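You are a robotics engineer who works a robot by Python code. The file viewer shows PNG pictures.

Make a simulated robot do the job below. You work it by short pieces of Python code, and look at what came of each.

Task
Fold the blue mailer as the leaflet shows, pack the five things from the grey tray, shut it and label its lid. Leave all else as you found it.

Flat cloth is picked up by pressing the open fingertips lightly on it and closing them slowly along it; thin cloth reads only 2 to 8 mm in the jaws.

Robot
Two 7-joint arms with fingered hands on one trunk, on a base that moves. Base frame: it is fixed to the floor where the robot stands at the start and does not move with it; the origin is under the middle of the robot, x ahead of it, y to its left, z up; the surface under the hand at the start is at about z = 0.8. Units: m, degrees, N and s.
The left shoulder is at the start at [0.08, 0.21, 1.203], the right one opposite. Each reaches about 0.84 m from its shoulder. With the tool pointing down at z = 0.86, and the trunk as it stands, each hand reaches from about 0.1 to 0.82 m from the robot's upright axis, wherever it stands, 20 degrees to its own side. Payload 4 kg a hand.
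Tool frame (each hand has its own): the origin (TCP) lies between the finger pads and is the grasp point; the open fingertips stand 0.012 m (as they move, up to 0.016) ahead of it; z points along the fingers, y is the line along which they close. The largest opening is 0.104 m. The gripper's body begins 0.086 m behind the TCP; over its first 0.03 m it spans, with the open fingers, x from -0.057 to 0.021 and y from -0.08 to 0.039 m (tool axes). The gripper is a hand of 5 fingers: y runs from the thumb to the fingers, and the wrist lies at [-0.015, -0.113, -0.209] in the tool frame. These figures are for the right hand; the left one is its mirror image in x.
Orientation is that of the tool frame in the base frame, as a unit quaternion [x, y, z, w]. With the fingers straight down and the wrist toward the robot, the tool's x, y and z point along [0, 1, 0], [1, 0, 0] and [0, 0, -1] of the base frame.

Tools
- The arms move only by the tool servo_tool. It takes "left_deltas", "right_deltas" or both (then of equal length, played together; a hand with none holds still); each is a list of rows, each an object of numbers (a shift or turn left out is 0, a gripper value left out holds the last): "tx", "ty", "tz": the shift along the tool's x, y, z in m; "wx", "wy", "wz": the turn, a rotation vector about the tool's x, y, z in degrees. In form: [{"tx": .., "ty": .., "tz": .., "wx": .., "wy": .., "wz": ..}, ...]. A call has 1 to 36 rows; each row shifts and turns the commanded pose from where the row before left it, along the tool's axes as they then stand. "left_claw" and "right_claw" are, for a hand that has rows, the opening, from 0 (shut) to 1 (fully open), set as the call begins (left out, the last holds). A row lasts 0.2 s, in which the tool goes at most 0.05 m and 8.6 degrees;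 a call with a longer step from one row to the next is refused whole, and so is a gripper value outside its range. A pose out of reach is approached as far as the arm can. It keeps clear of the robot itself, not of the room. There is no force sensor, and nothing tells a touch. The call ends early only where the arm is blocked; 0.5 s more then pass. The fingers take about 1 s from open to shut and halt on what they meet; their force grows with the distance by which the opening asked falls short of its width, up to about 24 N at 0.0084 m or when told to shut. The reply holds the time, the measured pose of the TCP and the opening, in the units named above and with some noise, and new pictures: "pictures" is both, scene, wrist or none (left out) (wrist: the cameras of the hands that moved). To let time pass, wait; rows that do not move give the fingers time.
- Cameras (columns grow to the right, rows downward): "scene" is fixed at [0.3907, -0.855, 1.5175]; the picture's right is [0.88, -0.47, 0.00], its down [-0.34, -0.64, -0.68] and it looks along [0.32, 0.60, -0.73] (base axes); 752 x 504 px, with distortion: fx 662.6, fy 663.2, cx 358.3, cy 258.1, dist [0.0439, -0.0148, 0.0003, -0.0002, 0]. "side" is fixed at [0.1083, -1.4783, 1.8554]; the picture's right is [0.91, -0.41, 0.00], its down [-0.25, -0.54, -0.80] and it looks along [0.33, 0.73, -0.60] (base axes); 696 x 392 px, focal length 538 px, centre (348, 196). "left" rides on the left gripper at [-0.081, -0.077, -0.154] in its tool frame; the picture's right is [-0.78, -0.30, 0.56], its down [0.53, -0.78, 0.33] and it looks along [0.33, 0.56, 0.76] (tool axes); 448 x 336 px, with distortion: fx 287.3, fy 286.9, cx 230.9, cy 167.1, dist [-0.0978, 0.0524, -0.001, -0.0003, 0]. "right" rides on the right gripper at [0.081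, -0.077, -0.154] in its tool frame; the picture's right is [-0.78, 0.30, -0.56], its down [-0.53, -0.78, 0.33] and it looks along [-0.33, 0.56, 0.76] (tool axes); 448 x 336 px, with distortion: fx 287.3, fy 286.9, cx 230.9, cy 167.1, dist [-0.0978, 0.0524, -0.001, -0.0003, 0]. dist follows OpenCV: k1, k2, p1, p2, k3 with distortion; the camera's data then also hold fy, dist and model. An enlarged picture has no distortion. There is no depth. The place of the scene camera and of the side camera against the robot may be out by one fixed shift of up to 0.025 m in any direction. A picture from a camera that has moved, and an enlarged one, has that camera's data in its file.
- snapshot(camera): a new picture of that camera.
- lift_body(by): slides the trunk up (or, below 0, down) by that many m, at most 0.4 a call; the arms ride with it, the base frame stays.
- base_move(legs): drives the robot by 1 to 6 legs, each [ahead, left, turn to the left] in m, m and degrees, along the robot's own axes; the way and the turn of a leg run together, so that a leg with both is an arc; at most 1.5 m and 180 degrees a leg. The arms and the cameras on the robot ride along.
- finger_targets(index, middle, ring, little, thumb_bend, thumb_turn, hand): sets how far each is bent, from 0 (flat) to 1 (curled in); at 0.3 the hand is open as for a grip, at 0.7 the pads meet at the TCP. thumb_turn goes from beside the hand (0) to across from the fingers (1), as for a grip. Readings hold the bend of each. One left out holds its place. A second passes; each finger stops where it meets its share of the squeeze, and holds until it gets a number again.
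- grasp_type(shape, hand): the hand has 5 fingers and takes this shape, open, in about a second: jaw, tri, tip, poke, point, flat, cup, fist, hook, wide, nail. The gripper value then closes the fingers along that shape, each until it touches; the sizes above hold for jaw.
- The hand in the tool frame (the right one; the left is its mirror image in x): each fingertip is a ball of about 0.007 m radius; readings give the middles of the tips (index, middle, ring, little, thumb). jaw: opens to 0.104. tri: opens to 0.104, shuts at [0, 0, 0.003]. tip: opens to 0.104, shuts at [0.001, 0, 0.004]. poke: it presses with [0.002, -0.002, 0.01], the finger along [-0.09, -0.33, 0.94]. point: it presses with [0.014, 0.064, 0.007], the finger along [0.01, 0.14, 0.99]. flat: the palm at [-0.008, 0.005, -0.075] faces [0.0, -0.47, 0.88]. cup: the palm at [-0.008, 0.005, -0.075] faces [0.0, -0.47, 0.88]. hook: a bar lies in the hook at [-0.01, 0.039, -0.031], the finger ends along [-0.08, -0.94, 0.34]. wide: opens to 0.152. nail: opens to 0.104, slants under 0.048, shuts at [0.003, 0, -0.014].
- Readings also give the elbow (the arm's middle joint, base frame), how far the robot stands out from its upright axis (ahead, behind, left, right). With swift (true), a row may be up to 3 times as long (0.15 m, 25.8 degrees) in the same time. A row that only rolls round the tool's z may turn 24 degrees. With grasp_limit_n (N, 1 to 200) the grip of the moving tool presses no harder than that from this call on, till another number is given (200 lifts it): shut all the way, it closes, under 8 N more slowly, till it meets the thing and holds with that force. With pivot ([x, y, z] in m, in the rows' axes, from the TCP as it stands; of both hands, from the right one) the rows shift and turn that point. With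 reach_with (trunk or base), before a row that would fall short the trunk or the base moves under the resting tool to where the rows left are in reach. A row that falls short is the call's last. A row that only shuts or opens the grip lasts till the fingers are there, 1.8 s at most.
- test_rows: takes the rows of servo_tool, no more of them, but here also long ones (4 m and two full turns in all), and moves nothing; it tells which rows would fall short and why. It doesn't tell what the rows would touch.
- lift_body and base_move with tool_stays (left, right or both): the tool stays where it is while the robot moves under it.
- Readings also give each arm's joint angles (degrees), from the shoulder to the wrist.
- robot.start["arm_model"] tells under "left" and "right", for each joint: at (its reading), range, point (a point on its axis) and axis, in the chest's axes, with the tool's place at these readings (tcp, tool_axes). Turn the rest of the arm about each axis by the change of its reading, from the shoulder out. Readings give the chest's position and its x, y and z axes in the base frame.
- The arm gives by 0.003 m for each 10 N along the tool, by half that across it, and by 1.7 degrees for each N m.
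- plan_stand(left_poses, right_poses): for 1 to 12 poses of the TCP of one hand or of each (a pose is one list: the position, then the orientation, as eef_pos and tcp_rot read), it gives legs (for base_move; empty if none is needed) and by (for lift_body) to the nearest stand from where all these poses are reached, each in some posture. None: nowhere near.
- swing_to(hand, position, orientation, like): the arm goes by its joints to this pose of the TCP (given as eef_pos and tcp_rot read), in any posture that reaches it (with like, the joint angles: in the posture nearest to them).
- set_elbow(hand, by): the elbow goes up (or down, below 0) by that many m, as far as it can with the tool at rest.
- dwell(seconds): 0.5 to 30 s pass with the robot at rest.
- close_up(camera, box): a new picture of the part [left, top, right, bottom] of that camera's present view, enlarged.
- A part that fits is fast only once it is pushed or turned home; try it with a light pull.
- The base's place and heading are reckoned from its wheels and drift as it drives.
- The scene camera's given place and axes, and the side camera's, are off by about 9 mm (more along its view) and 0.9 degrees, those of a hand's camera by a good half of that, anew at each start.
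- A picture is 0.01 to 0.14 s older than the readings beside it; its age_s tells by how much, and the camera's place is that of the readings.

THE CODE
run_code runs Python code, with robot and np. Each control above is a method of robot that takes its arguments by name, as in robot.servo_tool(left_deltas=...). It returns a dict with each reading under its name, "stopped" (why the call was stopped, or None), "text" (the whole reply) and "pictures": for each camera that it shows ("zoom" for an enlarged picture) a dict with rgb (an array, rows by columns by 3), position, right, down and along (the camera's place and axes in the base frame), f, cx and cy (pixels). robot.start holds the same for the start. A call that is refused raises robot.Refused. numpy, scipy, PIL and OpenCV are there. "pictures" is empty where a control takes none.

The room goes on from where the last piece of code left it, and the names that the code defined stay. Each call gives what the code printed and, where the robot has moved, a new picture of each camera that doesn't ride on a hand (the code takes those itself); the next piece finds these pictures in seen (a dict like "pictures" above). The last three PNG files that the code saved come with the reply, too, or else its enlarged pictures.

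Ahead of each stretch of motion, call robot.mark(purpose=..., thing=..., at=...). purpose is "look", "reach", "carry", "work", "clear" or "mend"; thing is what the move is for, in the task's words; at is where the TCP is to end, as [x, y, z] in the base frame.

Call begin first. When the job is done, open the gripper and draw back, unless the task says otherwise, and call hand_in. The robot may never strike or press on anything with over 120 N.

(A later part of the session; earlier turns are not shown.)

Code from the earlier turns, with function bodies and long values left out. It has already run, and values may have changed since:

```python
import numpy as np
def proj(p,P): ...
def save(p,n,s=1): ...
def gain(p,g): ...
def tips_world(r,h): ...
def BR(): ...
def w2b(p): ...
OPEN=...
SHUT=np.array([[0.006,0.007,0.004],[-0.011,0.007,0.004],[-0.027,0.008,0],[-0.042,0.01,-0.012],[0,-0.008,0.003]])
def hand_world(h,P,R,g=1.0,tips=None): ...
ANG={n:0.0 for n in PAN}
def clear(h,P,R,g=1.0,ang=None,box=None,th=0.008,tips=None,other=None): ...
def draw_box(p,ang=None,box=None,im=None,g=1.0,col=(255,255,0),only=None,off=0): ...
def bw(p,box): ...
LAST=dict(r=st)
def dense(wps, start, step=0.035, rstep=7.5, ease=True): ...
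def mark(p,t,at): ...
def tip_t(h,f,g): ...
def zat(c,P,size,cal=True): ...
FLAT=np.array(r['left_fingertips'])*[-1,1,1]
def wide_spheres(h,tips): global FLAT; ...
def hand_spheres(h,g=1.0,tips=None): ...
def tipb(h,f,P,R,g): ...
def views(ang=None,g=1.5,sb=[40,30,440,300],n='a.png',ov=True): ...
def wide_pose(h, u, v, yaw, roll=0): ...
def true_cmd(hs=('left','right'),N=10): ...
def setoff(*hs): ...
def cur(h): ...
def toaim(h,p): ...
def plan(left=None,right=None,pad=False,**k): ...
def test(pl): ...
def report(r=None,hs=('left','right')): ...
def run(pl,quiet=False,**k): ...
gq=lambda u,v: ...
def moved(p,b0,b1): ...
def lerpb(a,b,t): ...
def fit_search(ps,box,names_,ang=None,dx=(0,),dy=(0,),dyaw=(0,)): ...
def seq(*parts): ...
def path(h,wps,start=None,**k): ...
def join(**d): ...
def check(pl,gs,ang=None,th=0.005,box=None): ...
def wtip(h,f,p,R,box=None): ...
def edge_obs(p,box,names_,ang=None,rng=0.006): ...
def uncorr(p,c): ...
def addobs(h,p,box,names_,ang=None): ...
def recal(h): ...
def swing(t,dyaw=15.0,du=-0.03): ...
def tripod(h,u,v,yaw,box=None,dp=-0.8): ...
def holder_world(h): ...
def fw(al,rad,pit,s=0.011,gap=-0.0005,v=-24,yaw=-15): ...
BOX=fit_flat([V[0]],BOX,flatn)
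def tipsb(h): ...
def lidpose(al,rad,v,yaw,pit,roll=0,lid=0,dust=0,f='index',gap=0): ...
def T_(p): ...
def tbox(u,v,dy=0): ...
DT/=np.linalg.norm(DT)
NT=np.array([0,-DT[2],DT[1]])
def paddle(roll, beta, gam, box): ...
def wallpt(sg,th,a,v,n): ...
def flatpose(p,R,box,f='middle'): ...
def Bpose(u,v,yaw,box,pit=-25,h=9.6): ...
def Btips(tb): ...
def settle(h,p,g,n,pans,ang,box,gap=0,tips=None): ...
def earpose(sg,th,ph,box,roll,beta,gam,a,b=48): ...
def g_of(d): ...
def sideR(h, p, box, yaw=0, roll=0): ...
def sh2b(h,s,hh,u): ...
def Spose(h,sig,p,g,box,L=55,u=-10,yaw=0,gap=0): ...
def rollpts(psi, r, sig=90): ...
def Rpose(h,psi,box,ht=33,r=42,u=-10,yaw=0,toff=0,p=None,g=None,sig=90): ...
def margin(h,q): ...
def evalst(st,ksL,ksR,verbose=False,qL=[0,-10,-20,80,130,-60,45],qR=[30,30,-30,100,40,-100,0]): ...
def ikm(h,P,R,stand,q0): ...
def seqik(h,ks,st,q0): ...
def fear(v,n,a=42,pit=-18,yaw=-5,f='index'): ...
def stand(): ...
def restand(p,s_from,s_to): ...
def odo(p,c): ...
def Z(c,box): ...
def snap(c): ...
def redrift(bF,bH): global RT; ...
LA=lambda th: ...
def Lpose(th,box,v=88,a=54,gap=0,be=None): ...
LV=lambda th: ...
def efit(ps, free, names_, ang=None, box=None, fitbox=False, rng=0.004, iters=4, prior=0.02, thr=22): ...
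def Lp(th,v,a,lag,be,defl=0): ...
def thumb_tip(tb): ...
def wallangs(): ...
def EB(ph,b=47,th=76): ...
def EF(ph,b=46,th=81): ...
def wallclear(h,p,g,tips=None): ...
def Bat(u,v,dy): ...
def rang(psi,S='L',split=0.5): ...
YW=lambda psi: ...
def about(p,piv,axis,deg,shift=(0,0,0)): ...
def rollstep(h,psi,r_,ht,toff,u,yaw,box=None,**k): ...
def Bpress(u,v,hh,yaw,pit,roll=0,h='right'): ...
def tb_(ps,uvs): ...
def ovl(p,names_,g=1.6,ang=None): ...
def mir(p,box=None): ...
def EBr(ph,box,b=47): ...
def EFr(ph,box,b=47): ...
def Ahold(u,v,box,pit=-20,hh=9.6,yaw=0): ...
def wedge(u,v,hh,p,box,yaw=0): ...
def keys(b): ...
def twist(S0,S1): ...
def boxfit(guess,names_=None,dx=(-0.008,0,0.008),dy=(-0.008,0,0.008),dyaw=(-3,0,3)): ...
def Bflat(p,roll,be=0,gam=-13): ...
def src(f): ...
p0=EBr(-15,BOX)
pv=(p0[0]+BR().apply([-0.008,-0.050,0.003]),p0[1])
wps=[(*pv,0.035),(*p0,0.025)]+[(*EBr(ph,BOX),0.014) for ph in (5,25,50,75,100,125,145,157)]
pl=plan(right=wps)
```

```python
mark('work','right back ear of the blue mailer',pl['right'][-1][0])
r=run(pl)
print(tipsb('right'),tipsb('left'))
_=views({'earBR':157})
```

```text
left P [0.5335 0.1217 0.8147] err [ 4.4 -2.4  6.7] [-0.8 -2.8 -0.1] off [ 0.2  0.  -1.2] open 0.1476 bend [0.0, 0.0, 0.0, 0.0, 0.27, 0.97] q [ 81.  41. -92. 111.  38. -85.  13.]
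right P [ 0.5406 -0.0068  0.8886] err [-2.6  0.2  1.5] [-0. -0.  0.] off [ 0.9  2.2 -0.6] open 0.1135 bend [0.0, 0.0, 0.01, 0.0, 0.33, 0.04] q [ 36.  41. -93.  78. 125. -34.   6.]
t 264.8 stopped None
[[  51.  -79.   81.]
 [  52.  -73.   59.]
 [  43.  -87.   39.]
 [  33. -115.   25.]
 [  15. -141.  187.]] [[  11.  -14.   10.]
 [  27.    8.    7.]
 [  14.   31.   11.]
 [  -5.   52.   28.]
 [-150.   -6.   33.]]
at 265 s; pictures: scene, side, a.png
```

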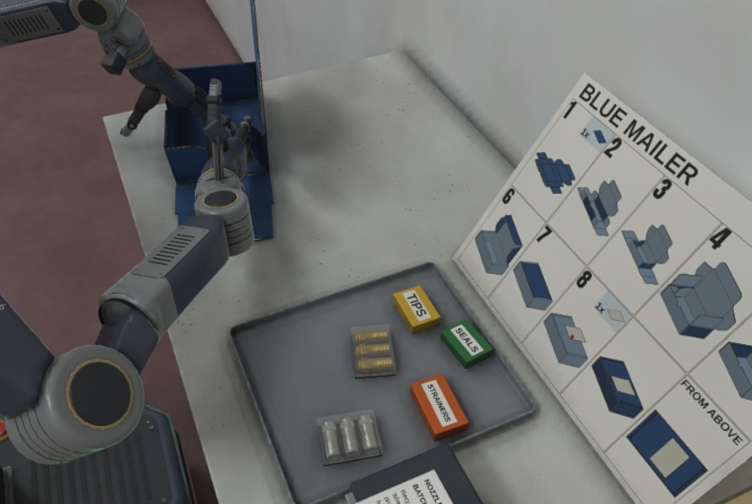

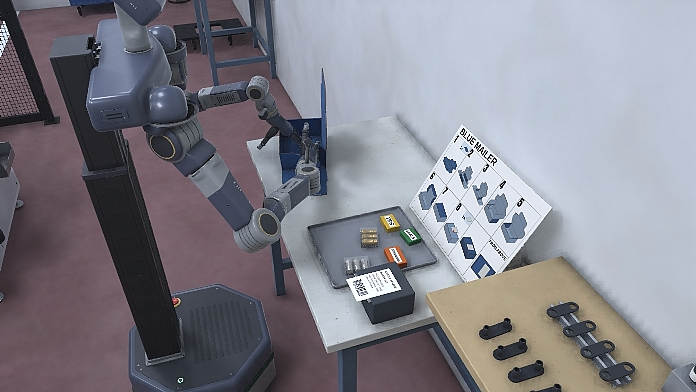

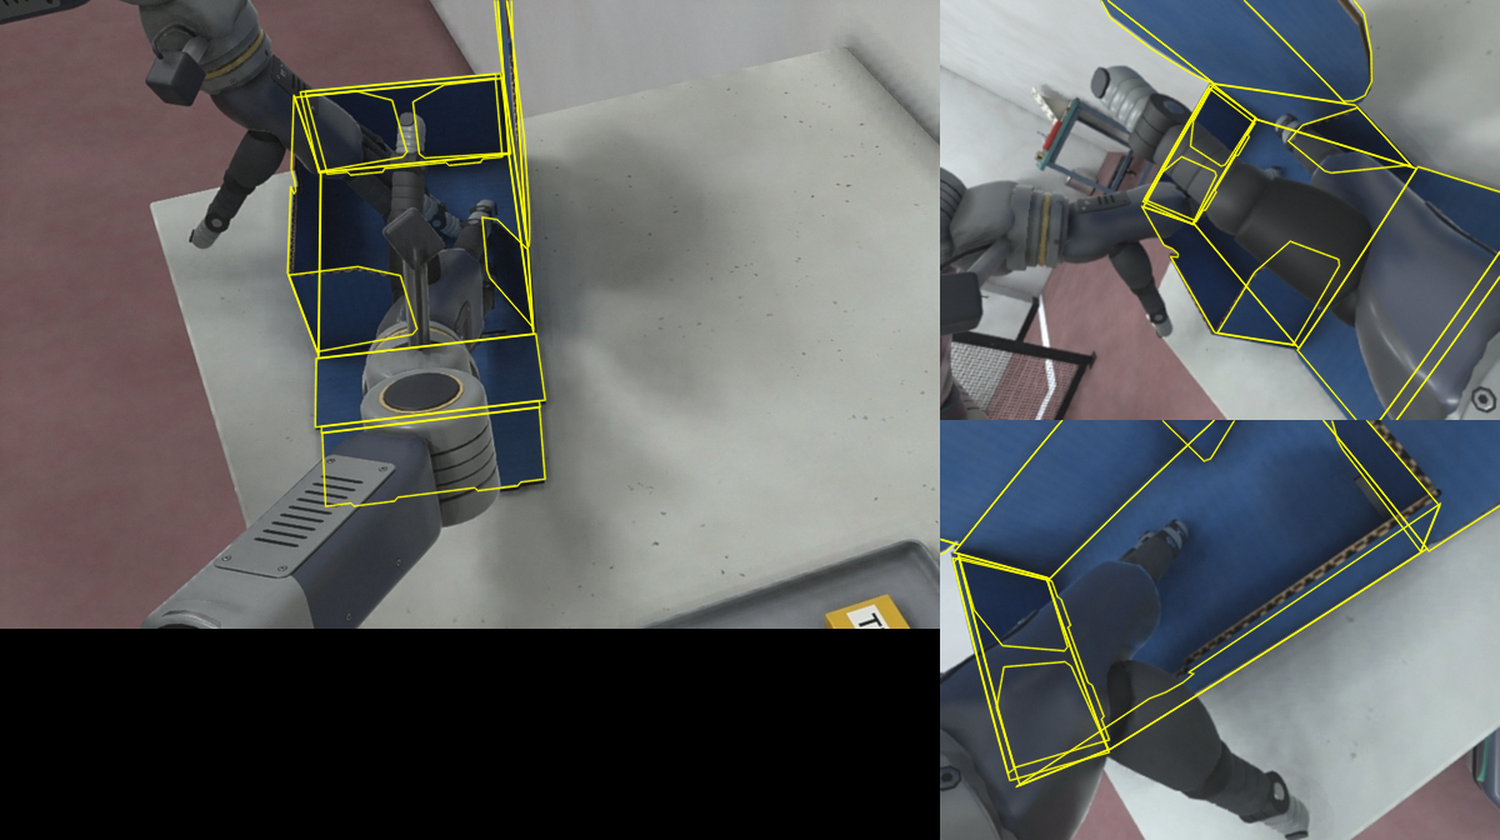

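```python
p88=EBr(86,BOX)
pe=(p88[0]+BR().apply([-0.010,-0.075,0.004]),p88[1])
hold=[cur('right')]*4
back=path('right',[(*EBr(ph,BOX),0.008) for ph in (140,120,100,86)]+[(*pe,0.025)])
pl={'right':hold+back}
check(pl,dict(left='wide',right='wide'),ang={'earBR':157},th=0.003)
mark('work','right back ear of the blue mailer',pe[0])
r=run(pl); print(len(pl['right']),tipsb('right'))
ANG['earBR']=90
b,a,c=views()
```

```text
0 L ['base:middle -7', 'TABLE:middle -12'] R ['earBR:middle -3']
4 L ['base:middle -7', 'TABLE:middle -12'] R ['earBR:middle_nail 0']
5 L ['base:middle -7', 'TABLE:middle -12'] R []
left P [0.5321 0.124  0.813 ] err [ 3.  -0.1  5. ] [-0.8 -2.3  0.2] off [ 0.2  0.  -1.2] open 0.1474 bend [0.0, 0.0, 0.0, 0.0, 0.27, 0.97] q [ 81.  41. -92. 110.  38. -85.  13.]
right P [ 0.4792 -0.1371  0.8975] err [-2.1 -1.4  3.1] [-0.1 -0.4  0.1] off [ 0.9  2.2 -0.6] open 0.1135 bend [0.0, 0.0, 0.01, 0.0, 0.33, 0.04] q [  62.   45. -101.   83.  129.  -60.    0.]
t 269.3 stopped None
16 [[  24. -207.   88.]
 [  19. -201.   64.]
 [  16. -215.   46.]
 [  10. -245.   31.]
 [   2. -275.  194.]]
at 269 s; pictures: scene, side, a.png
```

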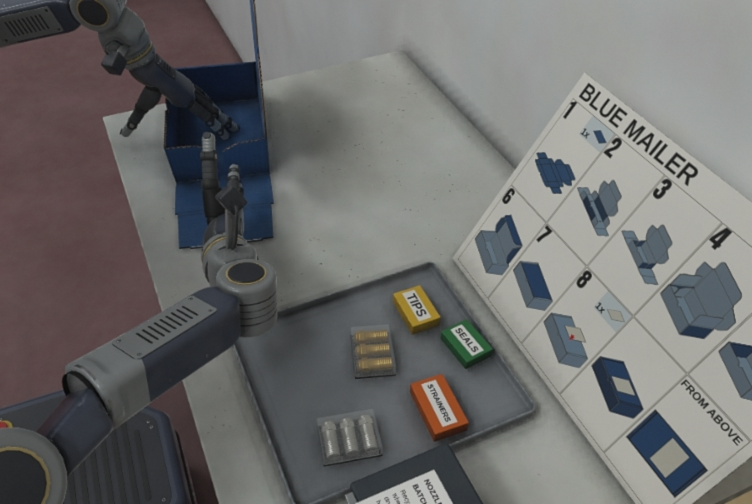

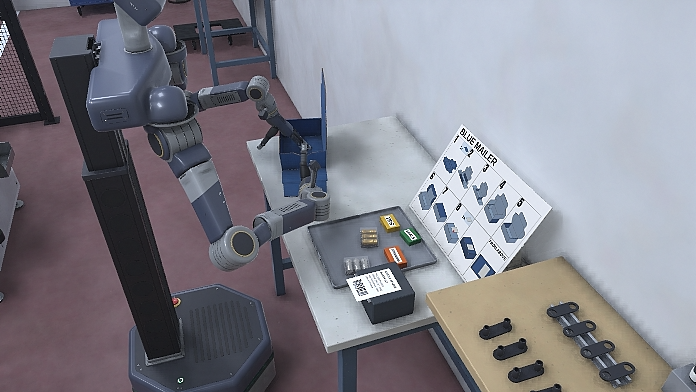

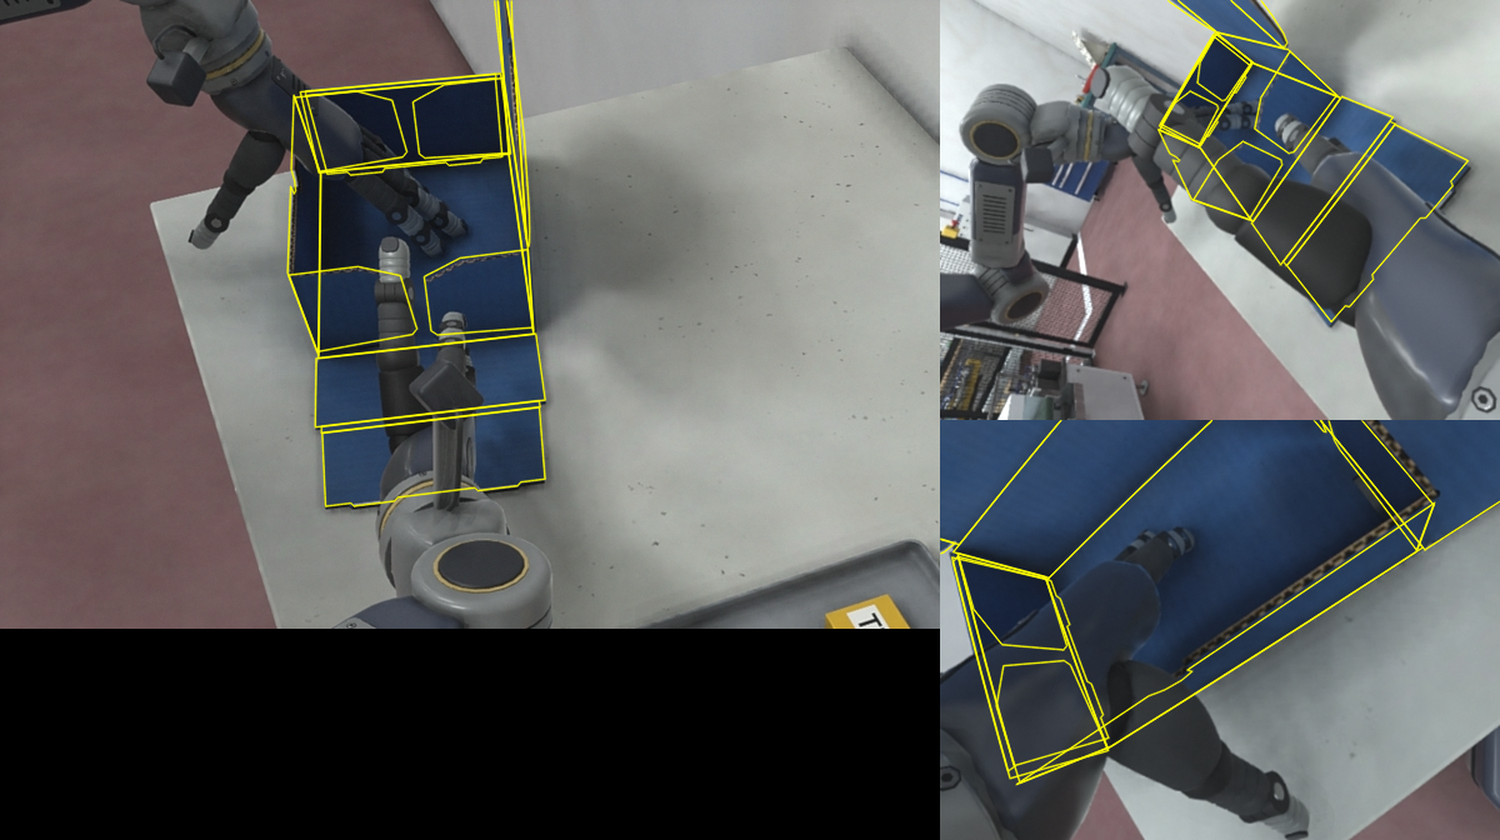

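```python
p1=zat('scene',bw([0,-150,30],BOX),0.30); p2=zat('side',bw([0,-130,40],BOX),0.36)
save(draw_box(p1,g=1.8),'a.png',1.4); save(gain(p1,1.8),'b.png',1.4); save(draw_box(p2,g=1.5),'c.png',1.4)
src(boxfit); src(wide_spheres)
```

```text
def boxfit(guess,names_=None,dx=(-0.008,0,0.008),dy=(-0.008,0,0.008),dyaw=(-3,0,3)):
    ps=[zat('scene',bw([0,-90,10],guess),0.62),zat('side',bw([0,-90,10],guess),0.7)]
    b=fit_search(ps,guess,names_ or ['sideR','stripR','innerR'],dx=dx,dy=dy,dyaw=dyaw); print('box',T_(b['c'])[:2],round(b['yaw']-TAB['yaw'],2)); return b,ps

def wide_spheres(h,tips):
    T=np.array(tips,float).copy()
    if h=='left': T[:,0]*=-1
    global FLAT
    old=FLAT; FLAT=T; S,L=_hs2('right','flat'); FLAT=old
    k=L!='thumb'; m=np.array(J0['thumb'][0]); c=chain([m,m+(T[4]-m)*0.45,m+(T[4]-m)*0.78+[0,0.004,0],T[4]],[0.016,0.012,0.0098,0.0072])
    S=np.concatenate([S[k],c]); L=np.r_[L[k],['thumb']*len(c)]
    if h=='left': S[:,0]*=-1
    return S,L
at 269 s; pictures: a.png, b.png, c.png
```

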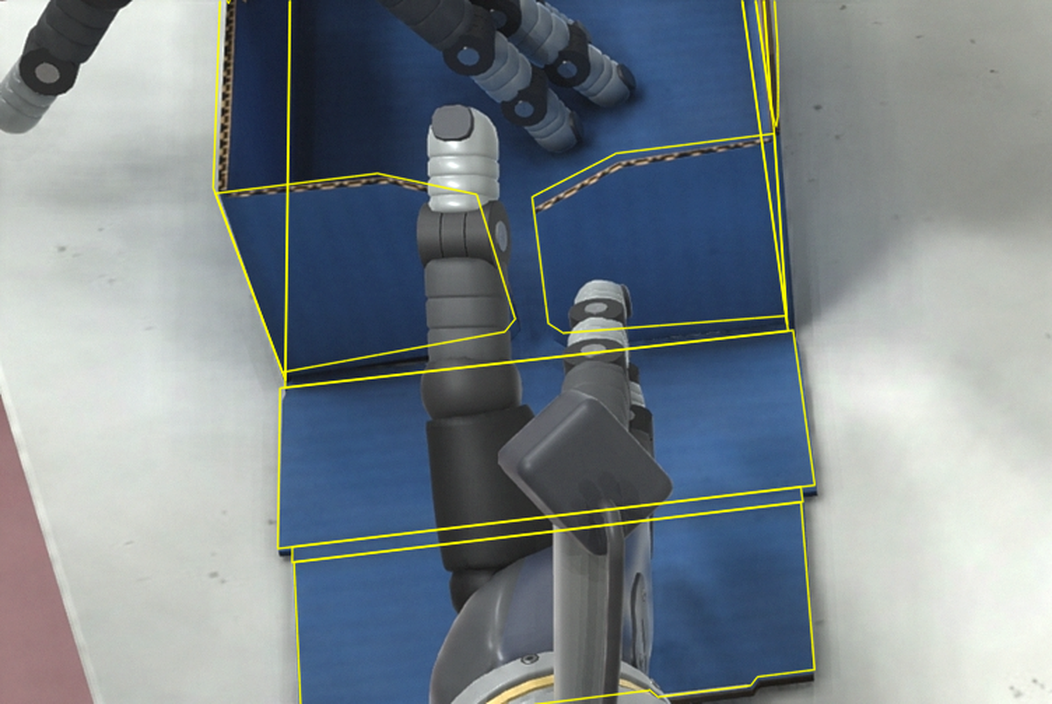

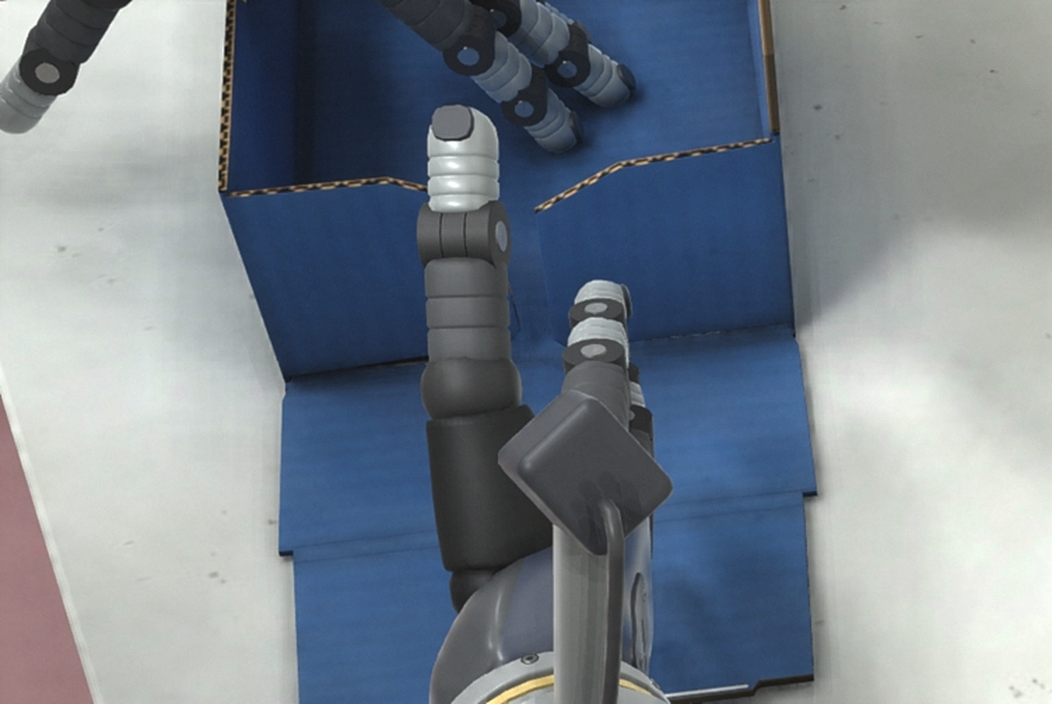

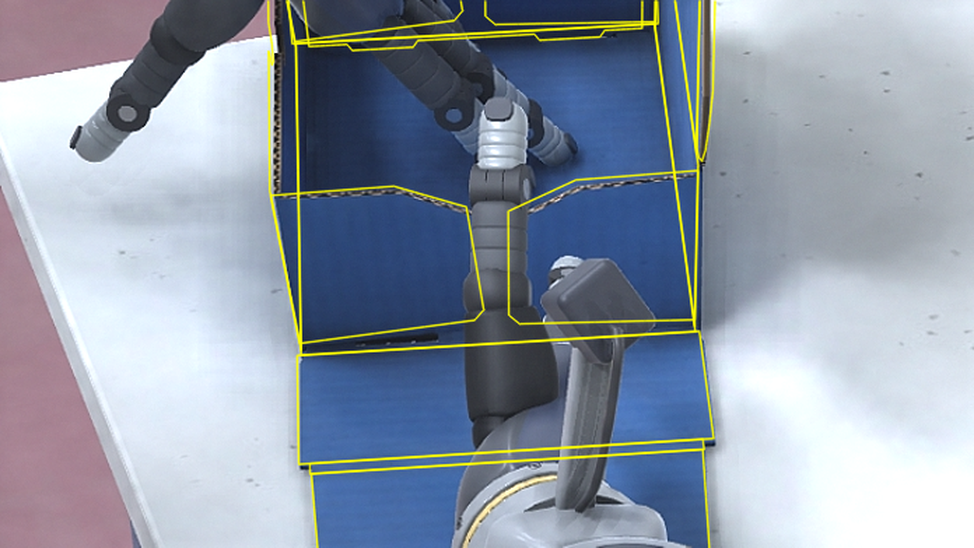

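```python
ANG['earBR']=87; ANG['earFR']=89; ANG['front']=87
BOX,ps=boxfit(BOX,dx=(0,),dy=(0,),dyaw=(0,))
print(FLAT,OPEN,SHUT,DT,NT)
for p_ in (10,18,25):
    w=wedge(-55,-240,9,p_,BOX); W,L=hand_world('right',*w,'wide')
    B=w2b(W[:,:3])*1000; 
    print(p_,[tipb('right',f,*w,'flat').tolist() for f in ('index','middle','ring','little')],{l:round(float((B[L==l,2]-W[L==l,3]*1000).min())) for l in set(L)})
    Wt=np.array([T_(x[:3]) for x in W]); k=Wt[:,1]<-270; print('  lowest over tray',(Wt[k,2]-W[k,3]*1000).min())
```

```text
fit n 20 med res mm 0.39 {'c': array([0.6162, 0.0974, 0.8   ]), 'yaw': np.float64(-17.211426388693962)}

box [-15.1 136.8] -12.85
[[ 0.0112  0.0929 -0.0202]
 [-0.0105  0.1055 -0.0188]
 [-0.0324  0.0973 -0.0242]
 [-0.0557  0.0759 -0.0374]
 [ 0.0401  0.057  -0.0466]] [[ 0.006   0.0576  0.0034]
 [-0.0108  0.059   0.004 ]
 [-0.028   0.06    0.    ]
 [-0.0435  0.0575 -0.019 ]
 [ 0.     -0.0593  0.0022]] [[ 0.006  0.007  0.004]
 [-0.011  0.007  0.004]
 [-0.027  0.008  0.   ]
 [-0.042  0.01  -0.012]
 [ 0.    -0.008  0.003]] [0.     0.7549 0.6559] [ 0.     -0.6559  0.7549]
10 [[-77.0, -253.0, 8.0], [-55.0, -240.0, 9.0], [-33.0, -249.0, 13.0], [-10.0, -272.0, 22.0]] {np.str_('ring'): 6, np.str_('index_nail'): 20, np.str_('ring_nail'): 16, np.str_('middle_nail'): 11, np.str_('middle'): 1, np.str_('little'): 15, np.str_('index'): 9, np.str_('palm'): 38, np.str_('thumb'): 28, np.str_('wrist'): 53, np.str_('cam'): 98, np.str_('little_nail'): 26}
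  lowest over tray 74.3
18 [[-77.0, -252.0, 6.0], [-55.0, -240.0, 9.0], [-33.0, -249.0, 12.0], [-10.0, -274.0, 18.0]] {np.str_('ring'): 5, np.str_('index_nail'): 20, np.str_('ring_nail'): 16, np.str_('middle_nail'): 12, np.str_('middle'): 1, np.str_('little'): 10, np.str_('index'): 8, np.str_('palm'): 25, np.str_('thumb'): 13, np.str_('wrist'): 28, np.str_('cam'): 67, np.str_('little_nail'): 22}
  lowest over tray 36.7
25 [[-77.0, -252.0, 5.0], [-55.0, -240.0, 9.0], [-33.0, -250.0, 10.0], [-10.0, -275.0, 13.0]] {np.str_('ring'): 3, np.str_('index_nail'): 20, np.str_('ring_nail'): 16, np.str_('middle_nail'): 13, np.str_('middle'): 1, np.str_('little'): 6, np.str_('index'): 7, np.str_('palm'): 12, np.str_('thumb'): -4, np.str_('wrist'): 5, np.str_('cam'): 39, np.str_('little_nail'): 19}
  lowest over tray 5.399999999999999
at 269 s; pictures: 701_zoom.png, 703_zoom.png
```

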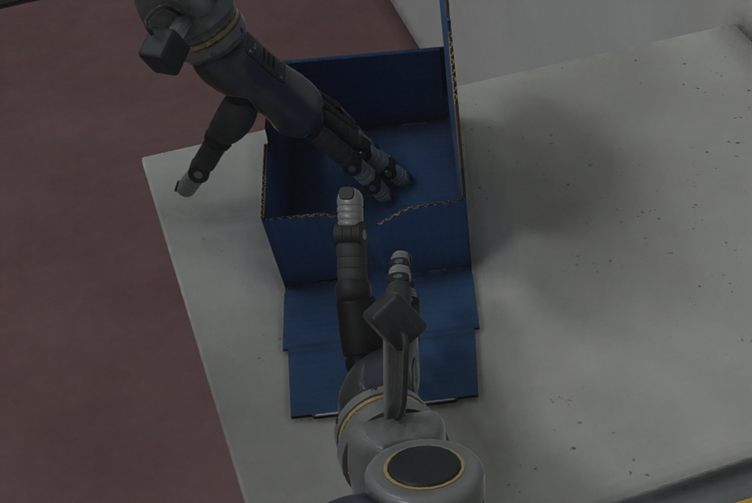

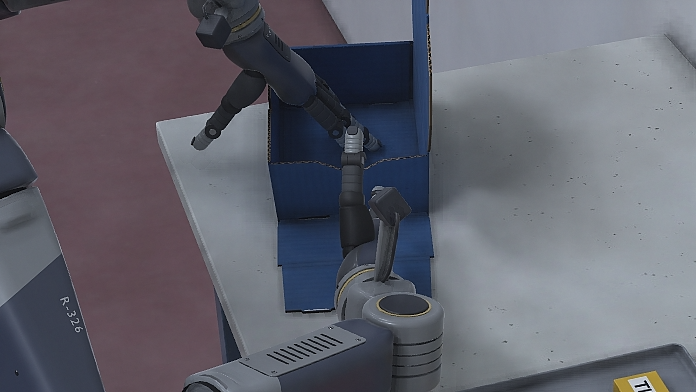

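```python
BOX=dict(c=np.array([0.6184,0.0957,0.8]),yaw=-17.88)
ps=[zat('scene',bw([0,-60,30],BOX),0.62),zat('side',bw([0,-60,60],BOX),0.75),zat('scene',bw([0,-170,0],BOX),0.3)]
a_,b_=efit(ps,['front','back'],['sideR','stripR','innerR','front','sideL','back','earFR'],fitbox=True,thr=14)
print(b_, np.round(w2b(b_['c'])*1000,1))
save(draw_box(ps[0],a_,b_,g=1.6),'a.png',1.5)
```

```text
{'front': 87.2, 'back': 87.5} res 0.14 {'sideR': 0, 'stripR': 0, 'innerR': 65, 'front': 17, 'sideL': 0, 'back': 0, 'earFR': 0} (array([-11.5, 134.5]), np.float64(-13.87))
{'c': array([0.6195, 0.0948, 0.8   ]), 'yaw': np.float64(-18.235206415993783)} [ 1.4 -0.5  0. ]
at 269 s; pictures: a.png
```

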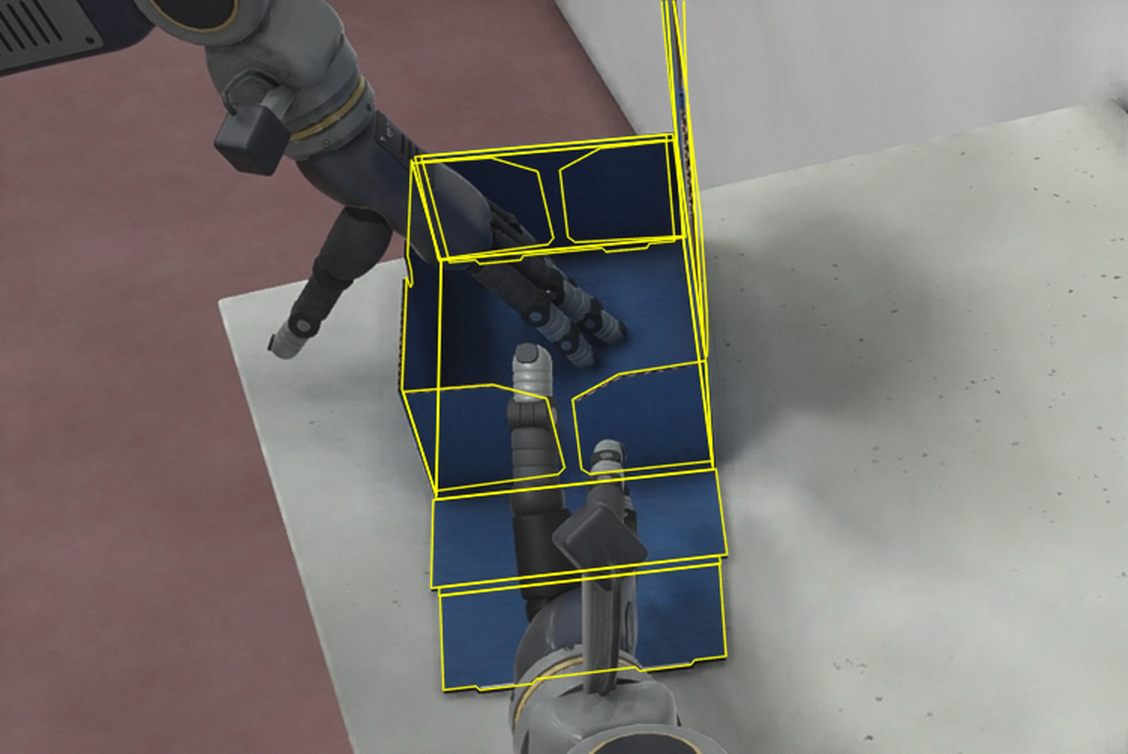

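```python
BOX=b_
def tipbox(deg,box=None):
    box=dict(box or BOX); t=np.radians(deg); b=dict(box); b['tilt']=np.array([0,t,0]); b['c']=bw([75.3-75.3*np.cos(t),0,75.3*np.sin(t)],box); return b
Lw=[(*Ahold(20,12,BOX,-20,25),0.02),(*Ahold(38,10,BOX,-8,130),0.04),(*Ahold(62,10,BOX,8,240),0.04),(*Ahold(76,10,BOX,10,245),0.02),(*Ahold(142,10,BOX,10,240),0.014)]
Rw=[(*wedge(-20,-262,62,22,BOX),0.035),(*wedge(-48,-286,28,14,BOX),0.03),(*wedge(-50,-284,11,14,BOX),0.012)]
# blend of the right hand's turn
pl=join(left=path('left',Lw),right=path('right',Rw))
print(len(path('left',Lw)),len(path('right',Rw)))
check(pl,dict(left='wide',right='wide'),th=0.006)
test(pl)
for i,p in enumerate(pl['right']):
    W,L=hand_world('right',*p,'wide'); Wt=np.array([T_(x[:3]) for x in W]); k=Wt[:,1]<-265; print(i,tipb('right','middle',*p,'flat'),round((Wt[k,2]-W[k,3]*1000).min()) if k.any() else None,end='; ')
```

```text
12 16
0 L ['base:middle 1', 'TABLE:middle 4'] R []
6 L ['tuck:middle -4'] R []
7 L ['tuck:middle -9'] R []
10 L ['tuck:middle -10'] R []
11 L ['tuck:index -11'] R []
15 L ['tuck:index -11'] R ['TABLE:middle 3']
test: 16 rows; every row is in reach
0 [  23. -198.   68.] 75; 1 [  24. -199.   75.] 83; 2 [  24. -201.   81.] 90; 3 [  24. -204.   85.] 90; 4 [  22. -207.   88.] 94; 5 [  19. -212.   90.] 96; 6 [  16. -217.   90.] 97; 7 [  11. -223.   89.] 91; 8 [   6. -230.   86.] 89; 9 [   0. -237.   82.] 85; 10 [  -6. -245.   77.] 81; 11 [ -13. -253.   70.] 75; 12 [ -20. -262.   61.] 68; 13 [ -40. -281.   40.] 49; 14 [ -49. -286.   22.] 39; 15 [ -50. -284.   11.] 27;
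at 269 s; pictures: scene, side
```

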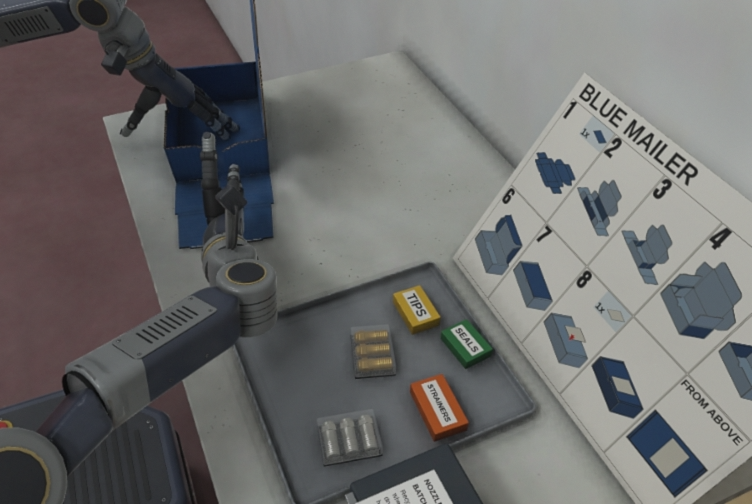

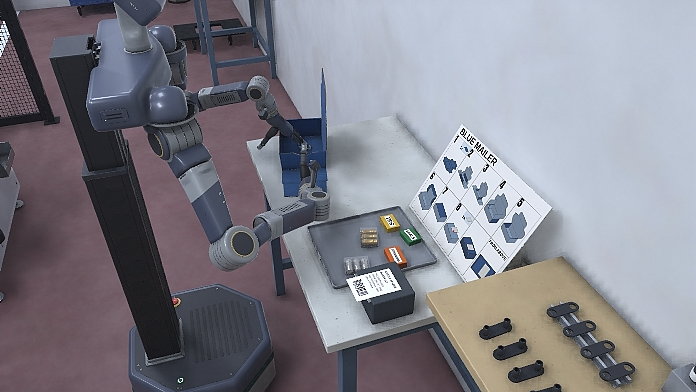

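```python
Rw=[(*wedge(-22,-266,58,18,BOX),0.035),(*wedge(-46,-284,26,11,BOX),0.03),(*wedge(-50,-282,11,10,BOX),0.012)]
Rp=path('right',Rw)
Lp=path('left',[(*Ahold(20,12,BOX,-20,25),0.015),(*Ahold(38,10,BOX,-8,130),0.03),(*Ahold(60,10,BOX,8,238),0.03),(*Ahold(76,10,BOX,10,245),0.012),(*Ahold(142,10,BOX,10,240),0.011)])
pl=join(left=Lp,right=Rp); print(len(Lp),len(Rp))
p=Rp[-1]; W,L=hand_world('right',*p,'wide'); Wt=np.array([T_(x[:3]) for x in W]); k=Wt[:,1]<-265; print((Wt[k,2]-W[k,3]*1000).min())
if test(pl):
    mark('work','blue mailer: tip it to get under the right side wall',Rp[-1][0])
    r=run(pl); print(tipsb('left'),tipsb('right'))
    tb=tipbox(14)
    b=Z('scene',[40,0,440,300]); save(draw_box(b,None,tb,g=1.5),'a.png',1.4)
    c=snap('right'); save(draw_box(c,None,tb),'b.png',2)
```

```text
16 16
38.144444444444446
test: 16 rows; every row is in reach
left P [0.659  0.0825 1.0053] err [0.3 1.1 2.1] [ 0.1  0.  -0.1] off [ 0.2  0.  -1.2] open 0.147 bend [0.0, 0.0, 0.0, 0.0, 0.27, 0.97] q [ 58.  56. -62. 112.  46. -81.  20.]
right P [ 0.4425 -0.2531  0.7753] err [ 0.2 -3.4  1.1] [-0.  -0.1  0.1] off [ 0.9  2.2 -0.6] open 0.1135 bend [0.0, 0.0, 0.01, 0.0, 0.33, 0.04] q [  85.   50. -116.  103.   87.  -52.  -66.]
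t 273.0 stopped None
[[132. -11. 247.]
 [143.  11. 242.]
 [135.  34. 245.]
 [110.  55. 255.]
 [-21.  -4. 194.]] [[ -72. -294.   20.]
 [ -49. -285.   12.]
 [ -28. -294.   16.]
 [  -7. -318.   25.]
 [-156. -387.   38.]]
at 273 s; pictures: scene, side, a.png, b.png
```

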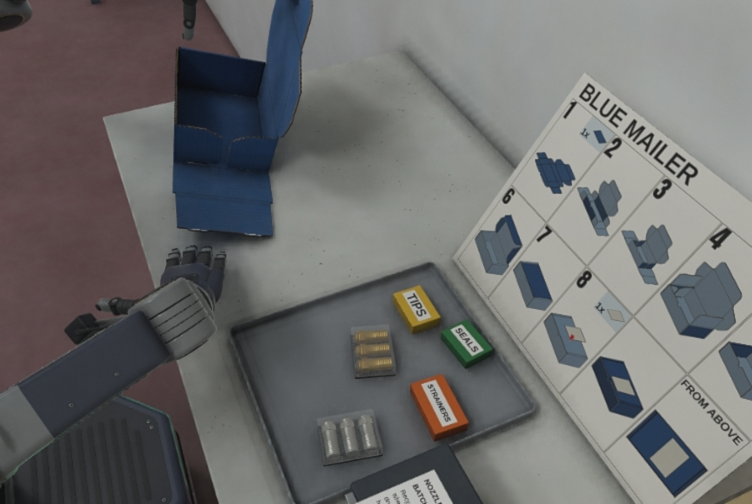

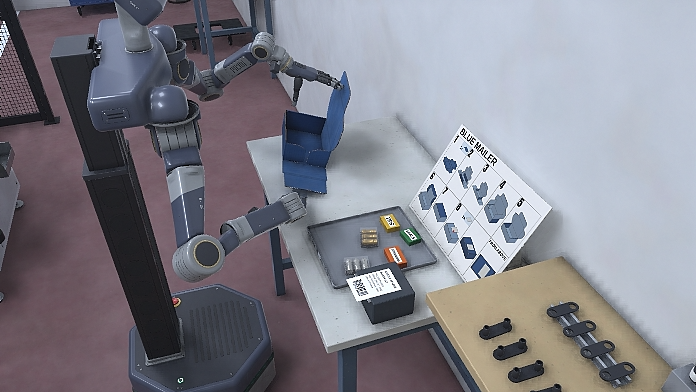

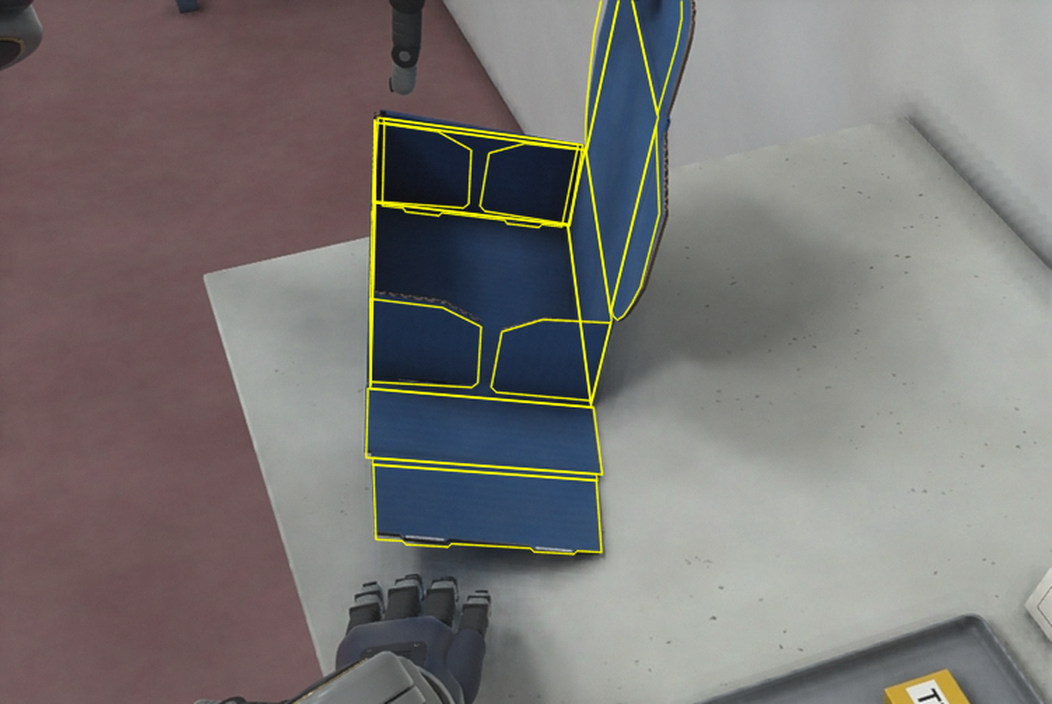

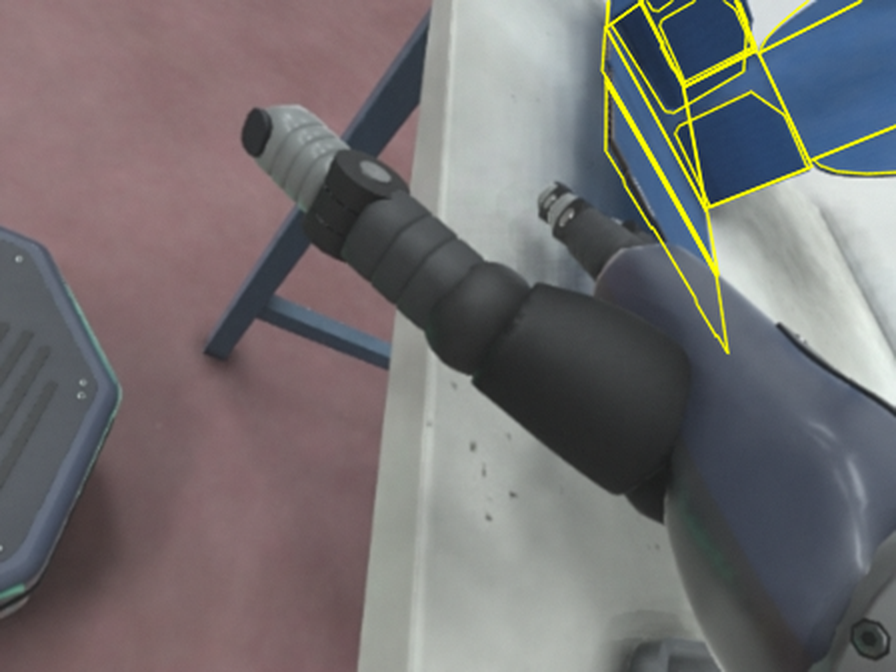

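```python
setoff('right')
Rp=path('right',[(*wedge(-56,-262,10,10,BOX),0.015),(*wedge(-56,-240,10,10,BOX),0.008)])
Lp=[cur('left')]*len(Rp)+path('left',[(*Ahold(72,10,BOX,10,243),0.014),(*Ahold(42,12,BOX,-4,170),0.03),(*Ahold(22,14,BOX,-20,55),0.03)])
pl=join(left=Lp,right=Rp)
if test(pl):
    mark('work','right side wall of the blue mailer: fingers under it',Rp[-1][0])
    r=run(pl); print(tipsb('left'),tipsb('right'))
    b=Z('scene',[40,0,440,300]); save(draw_box(b,None,g=1.5),'a.png',1.4)
    c=snap('right'); save(draw_box(c,None),'b.png',2)
```

```text
test: 15 rows; every row is in reach
left P [0.5392 0.1249 0.8744] err [-2.1  0.7  1. ] [ 0.2  0.  -0.1] off [ 0.2  0.  -1.2] open 0.147 bend [0.0, 0.0, 0.0, 0.0, 0.27, 0.97] q [ 70.  49. -79. 112.  48. -96.  17.]
right P [ 0.4475 -0.2072  0.7724] err [-2.3  0.7 -0.8] [-0.  -0.1  0.1] off [ 1.1 -1.2  0.5] open 0.1135 bend [0.0, 0.0, 0.0, 0.0, 0.33, 0.04] q [  78.   48. -116.  104.   80.  -48.  -56.]
t 276.5 stopped None
[[  14.   -8.   65.]
 [  20.   14.   56.]
 [  15.   37.   63.]
 [  -2.   58.   83.]
 [-146.   -2.   96.]] [[ -81. -248.   17.]
 [ -59. -240.    9.]
 [ -37. -249.   13.]
 [ -16. -273.   23.]
 [-166. -342.   35.]]
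at 277 s; pictures: scene, side, a.png, b.png
```

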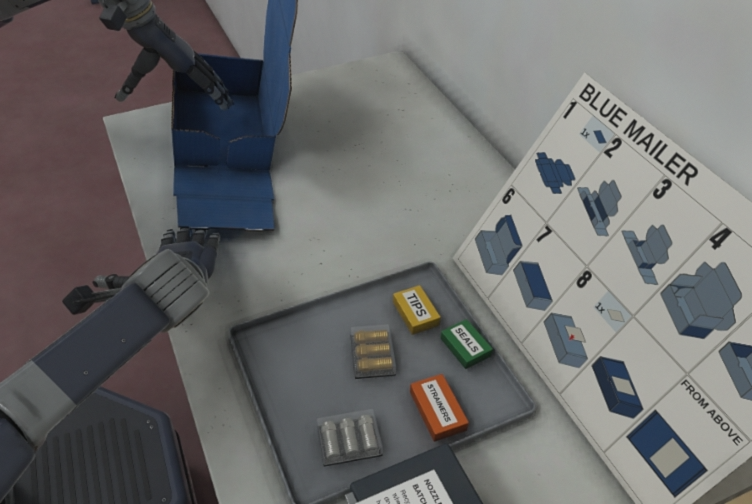

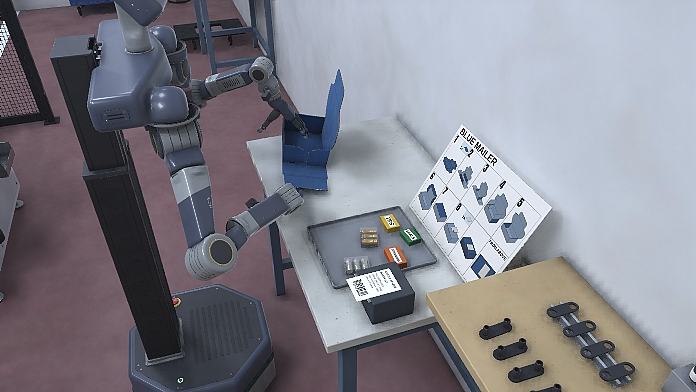

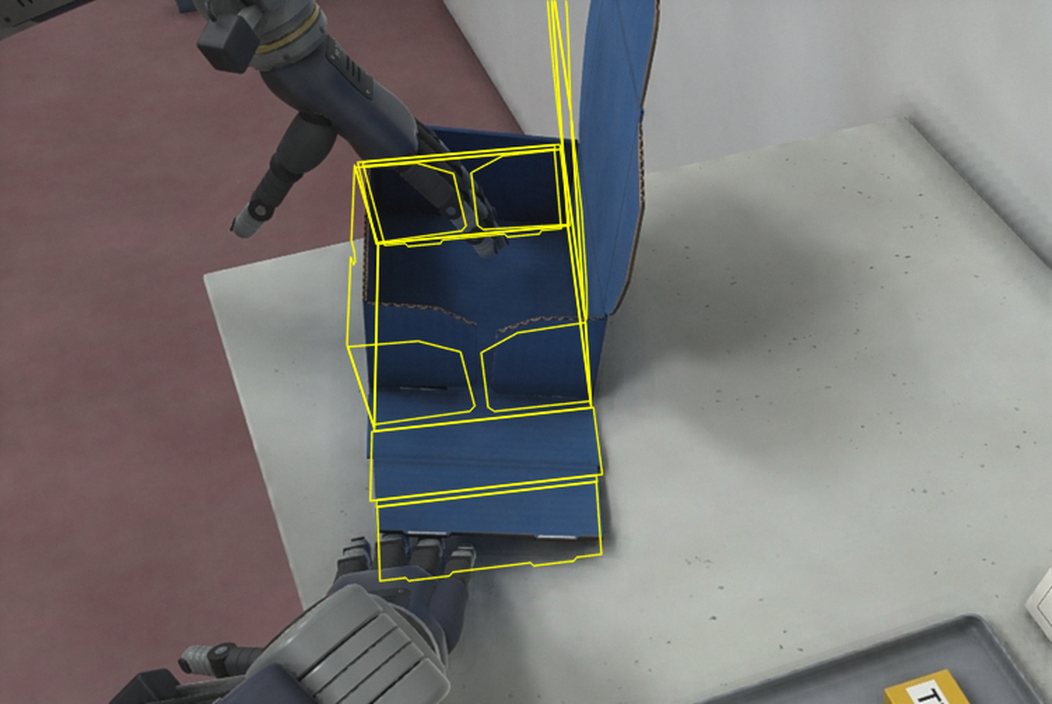

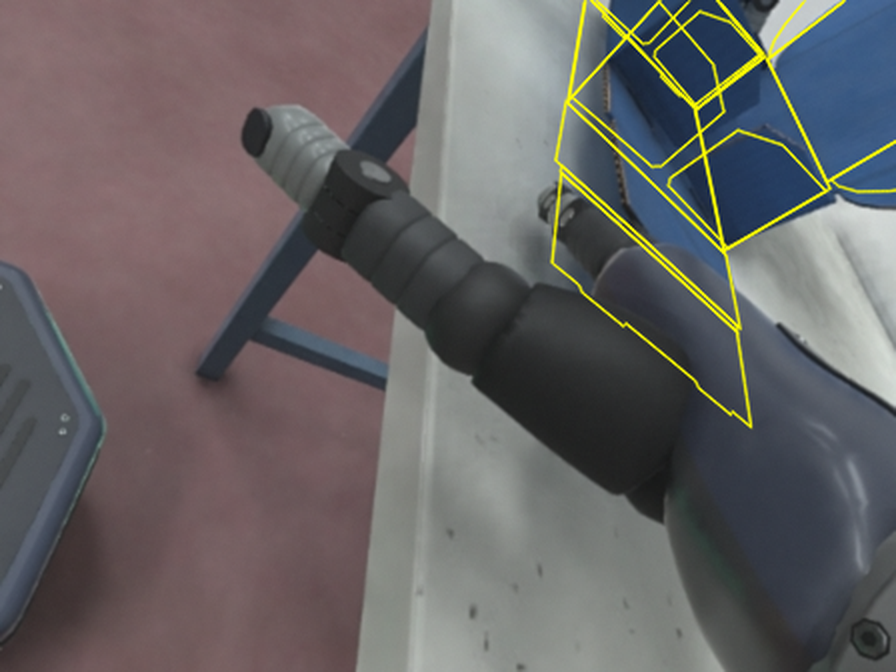

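```python
p1=zat('scene',bw([-30,-240,20],BOX),0.2); p2=zat('side',bw([-10,-220,20],BOX),0.3)
p3=Z('right',[224,30,448,198])
save(gain(p1,1.8),'a.png',1.3); save(gain(p2,1.4),'b.png',1.3); save(gain(p3,1.4),'c.png',2)
for p in (p1,p2): print(proj(p,tips_world(LAST['r'],'right'))*1.3)
```

```text
[[ 236.1501  397.6065]
 [ 358.0198  384.6225]
 [ 459.818   386.392 ]
 [ 560.4518  423.4469]
 [-264.2405  732.9652]]
[[243.5127 334.0829]
 [314.8964 334.9691]
 [379.6531 335.9158]
 [445.104  352.777 ]
 [-36.7782 481.3425]]
at 277 s; pictures: a.png, b.png, c.png
```

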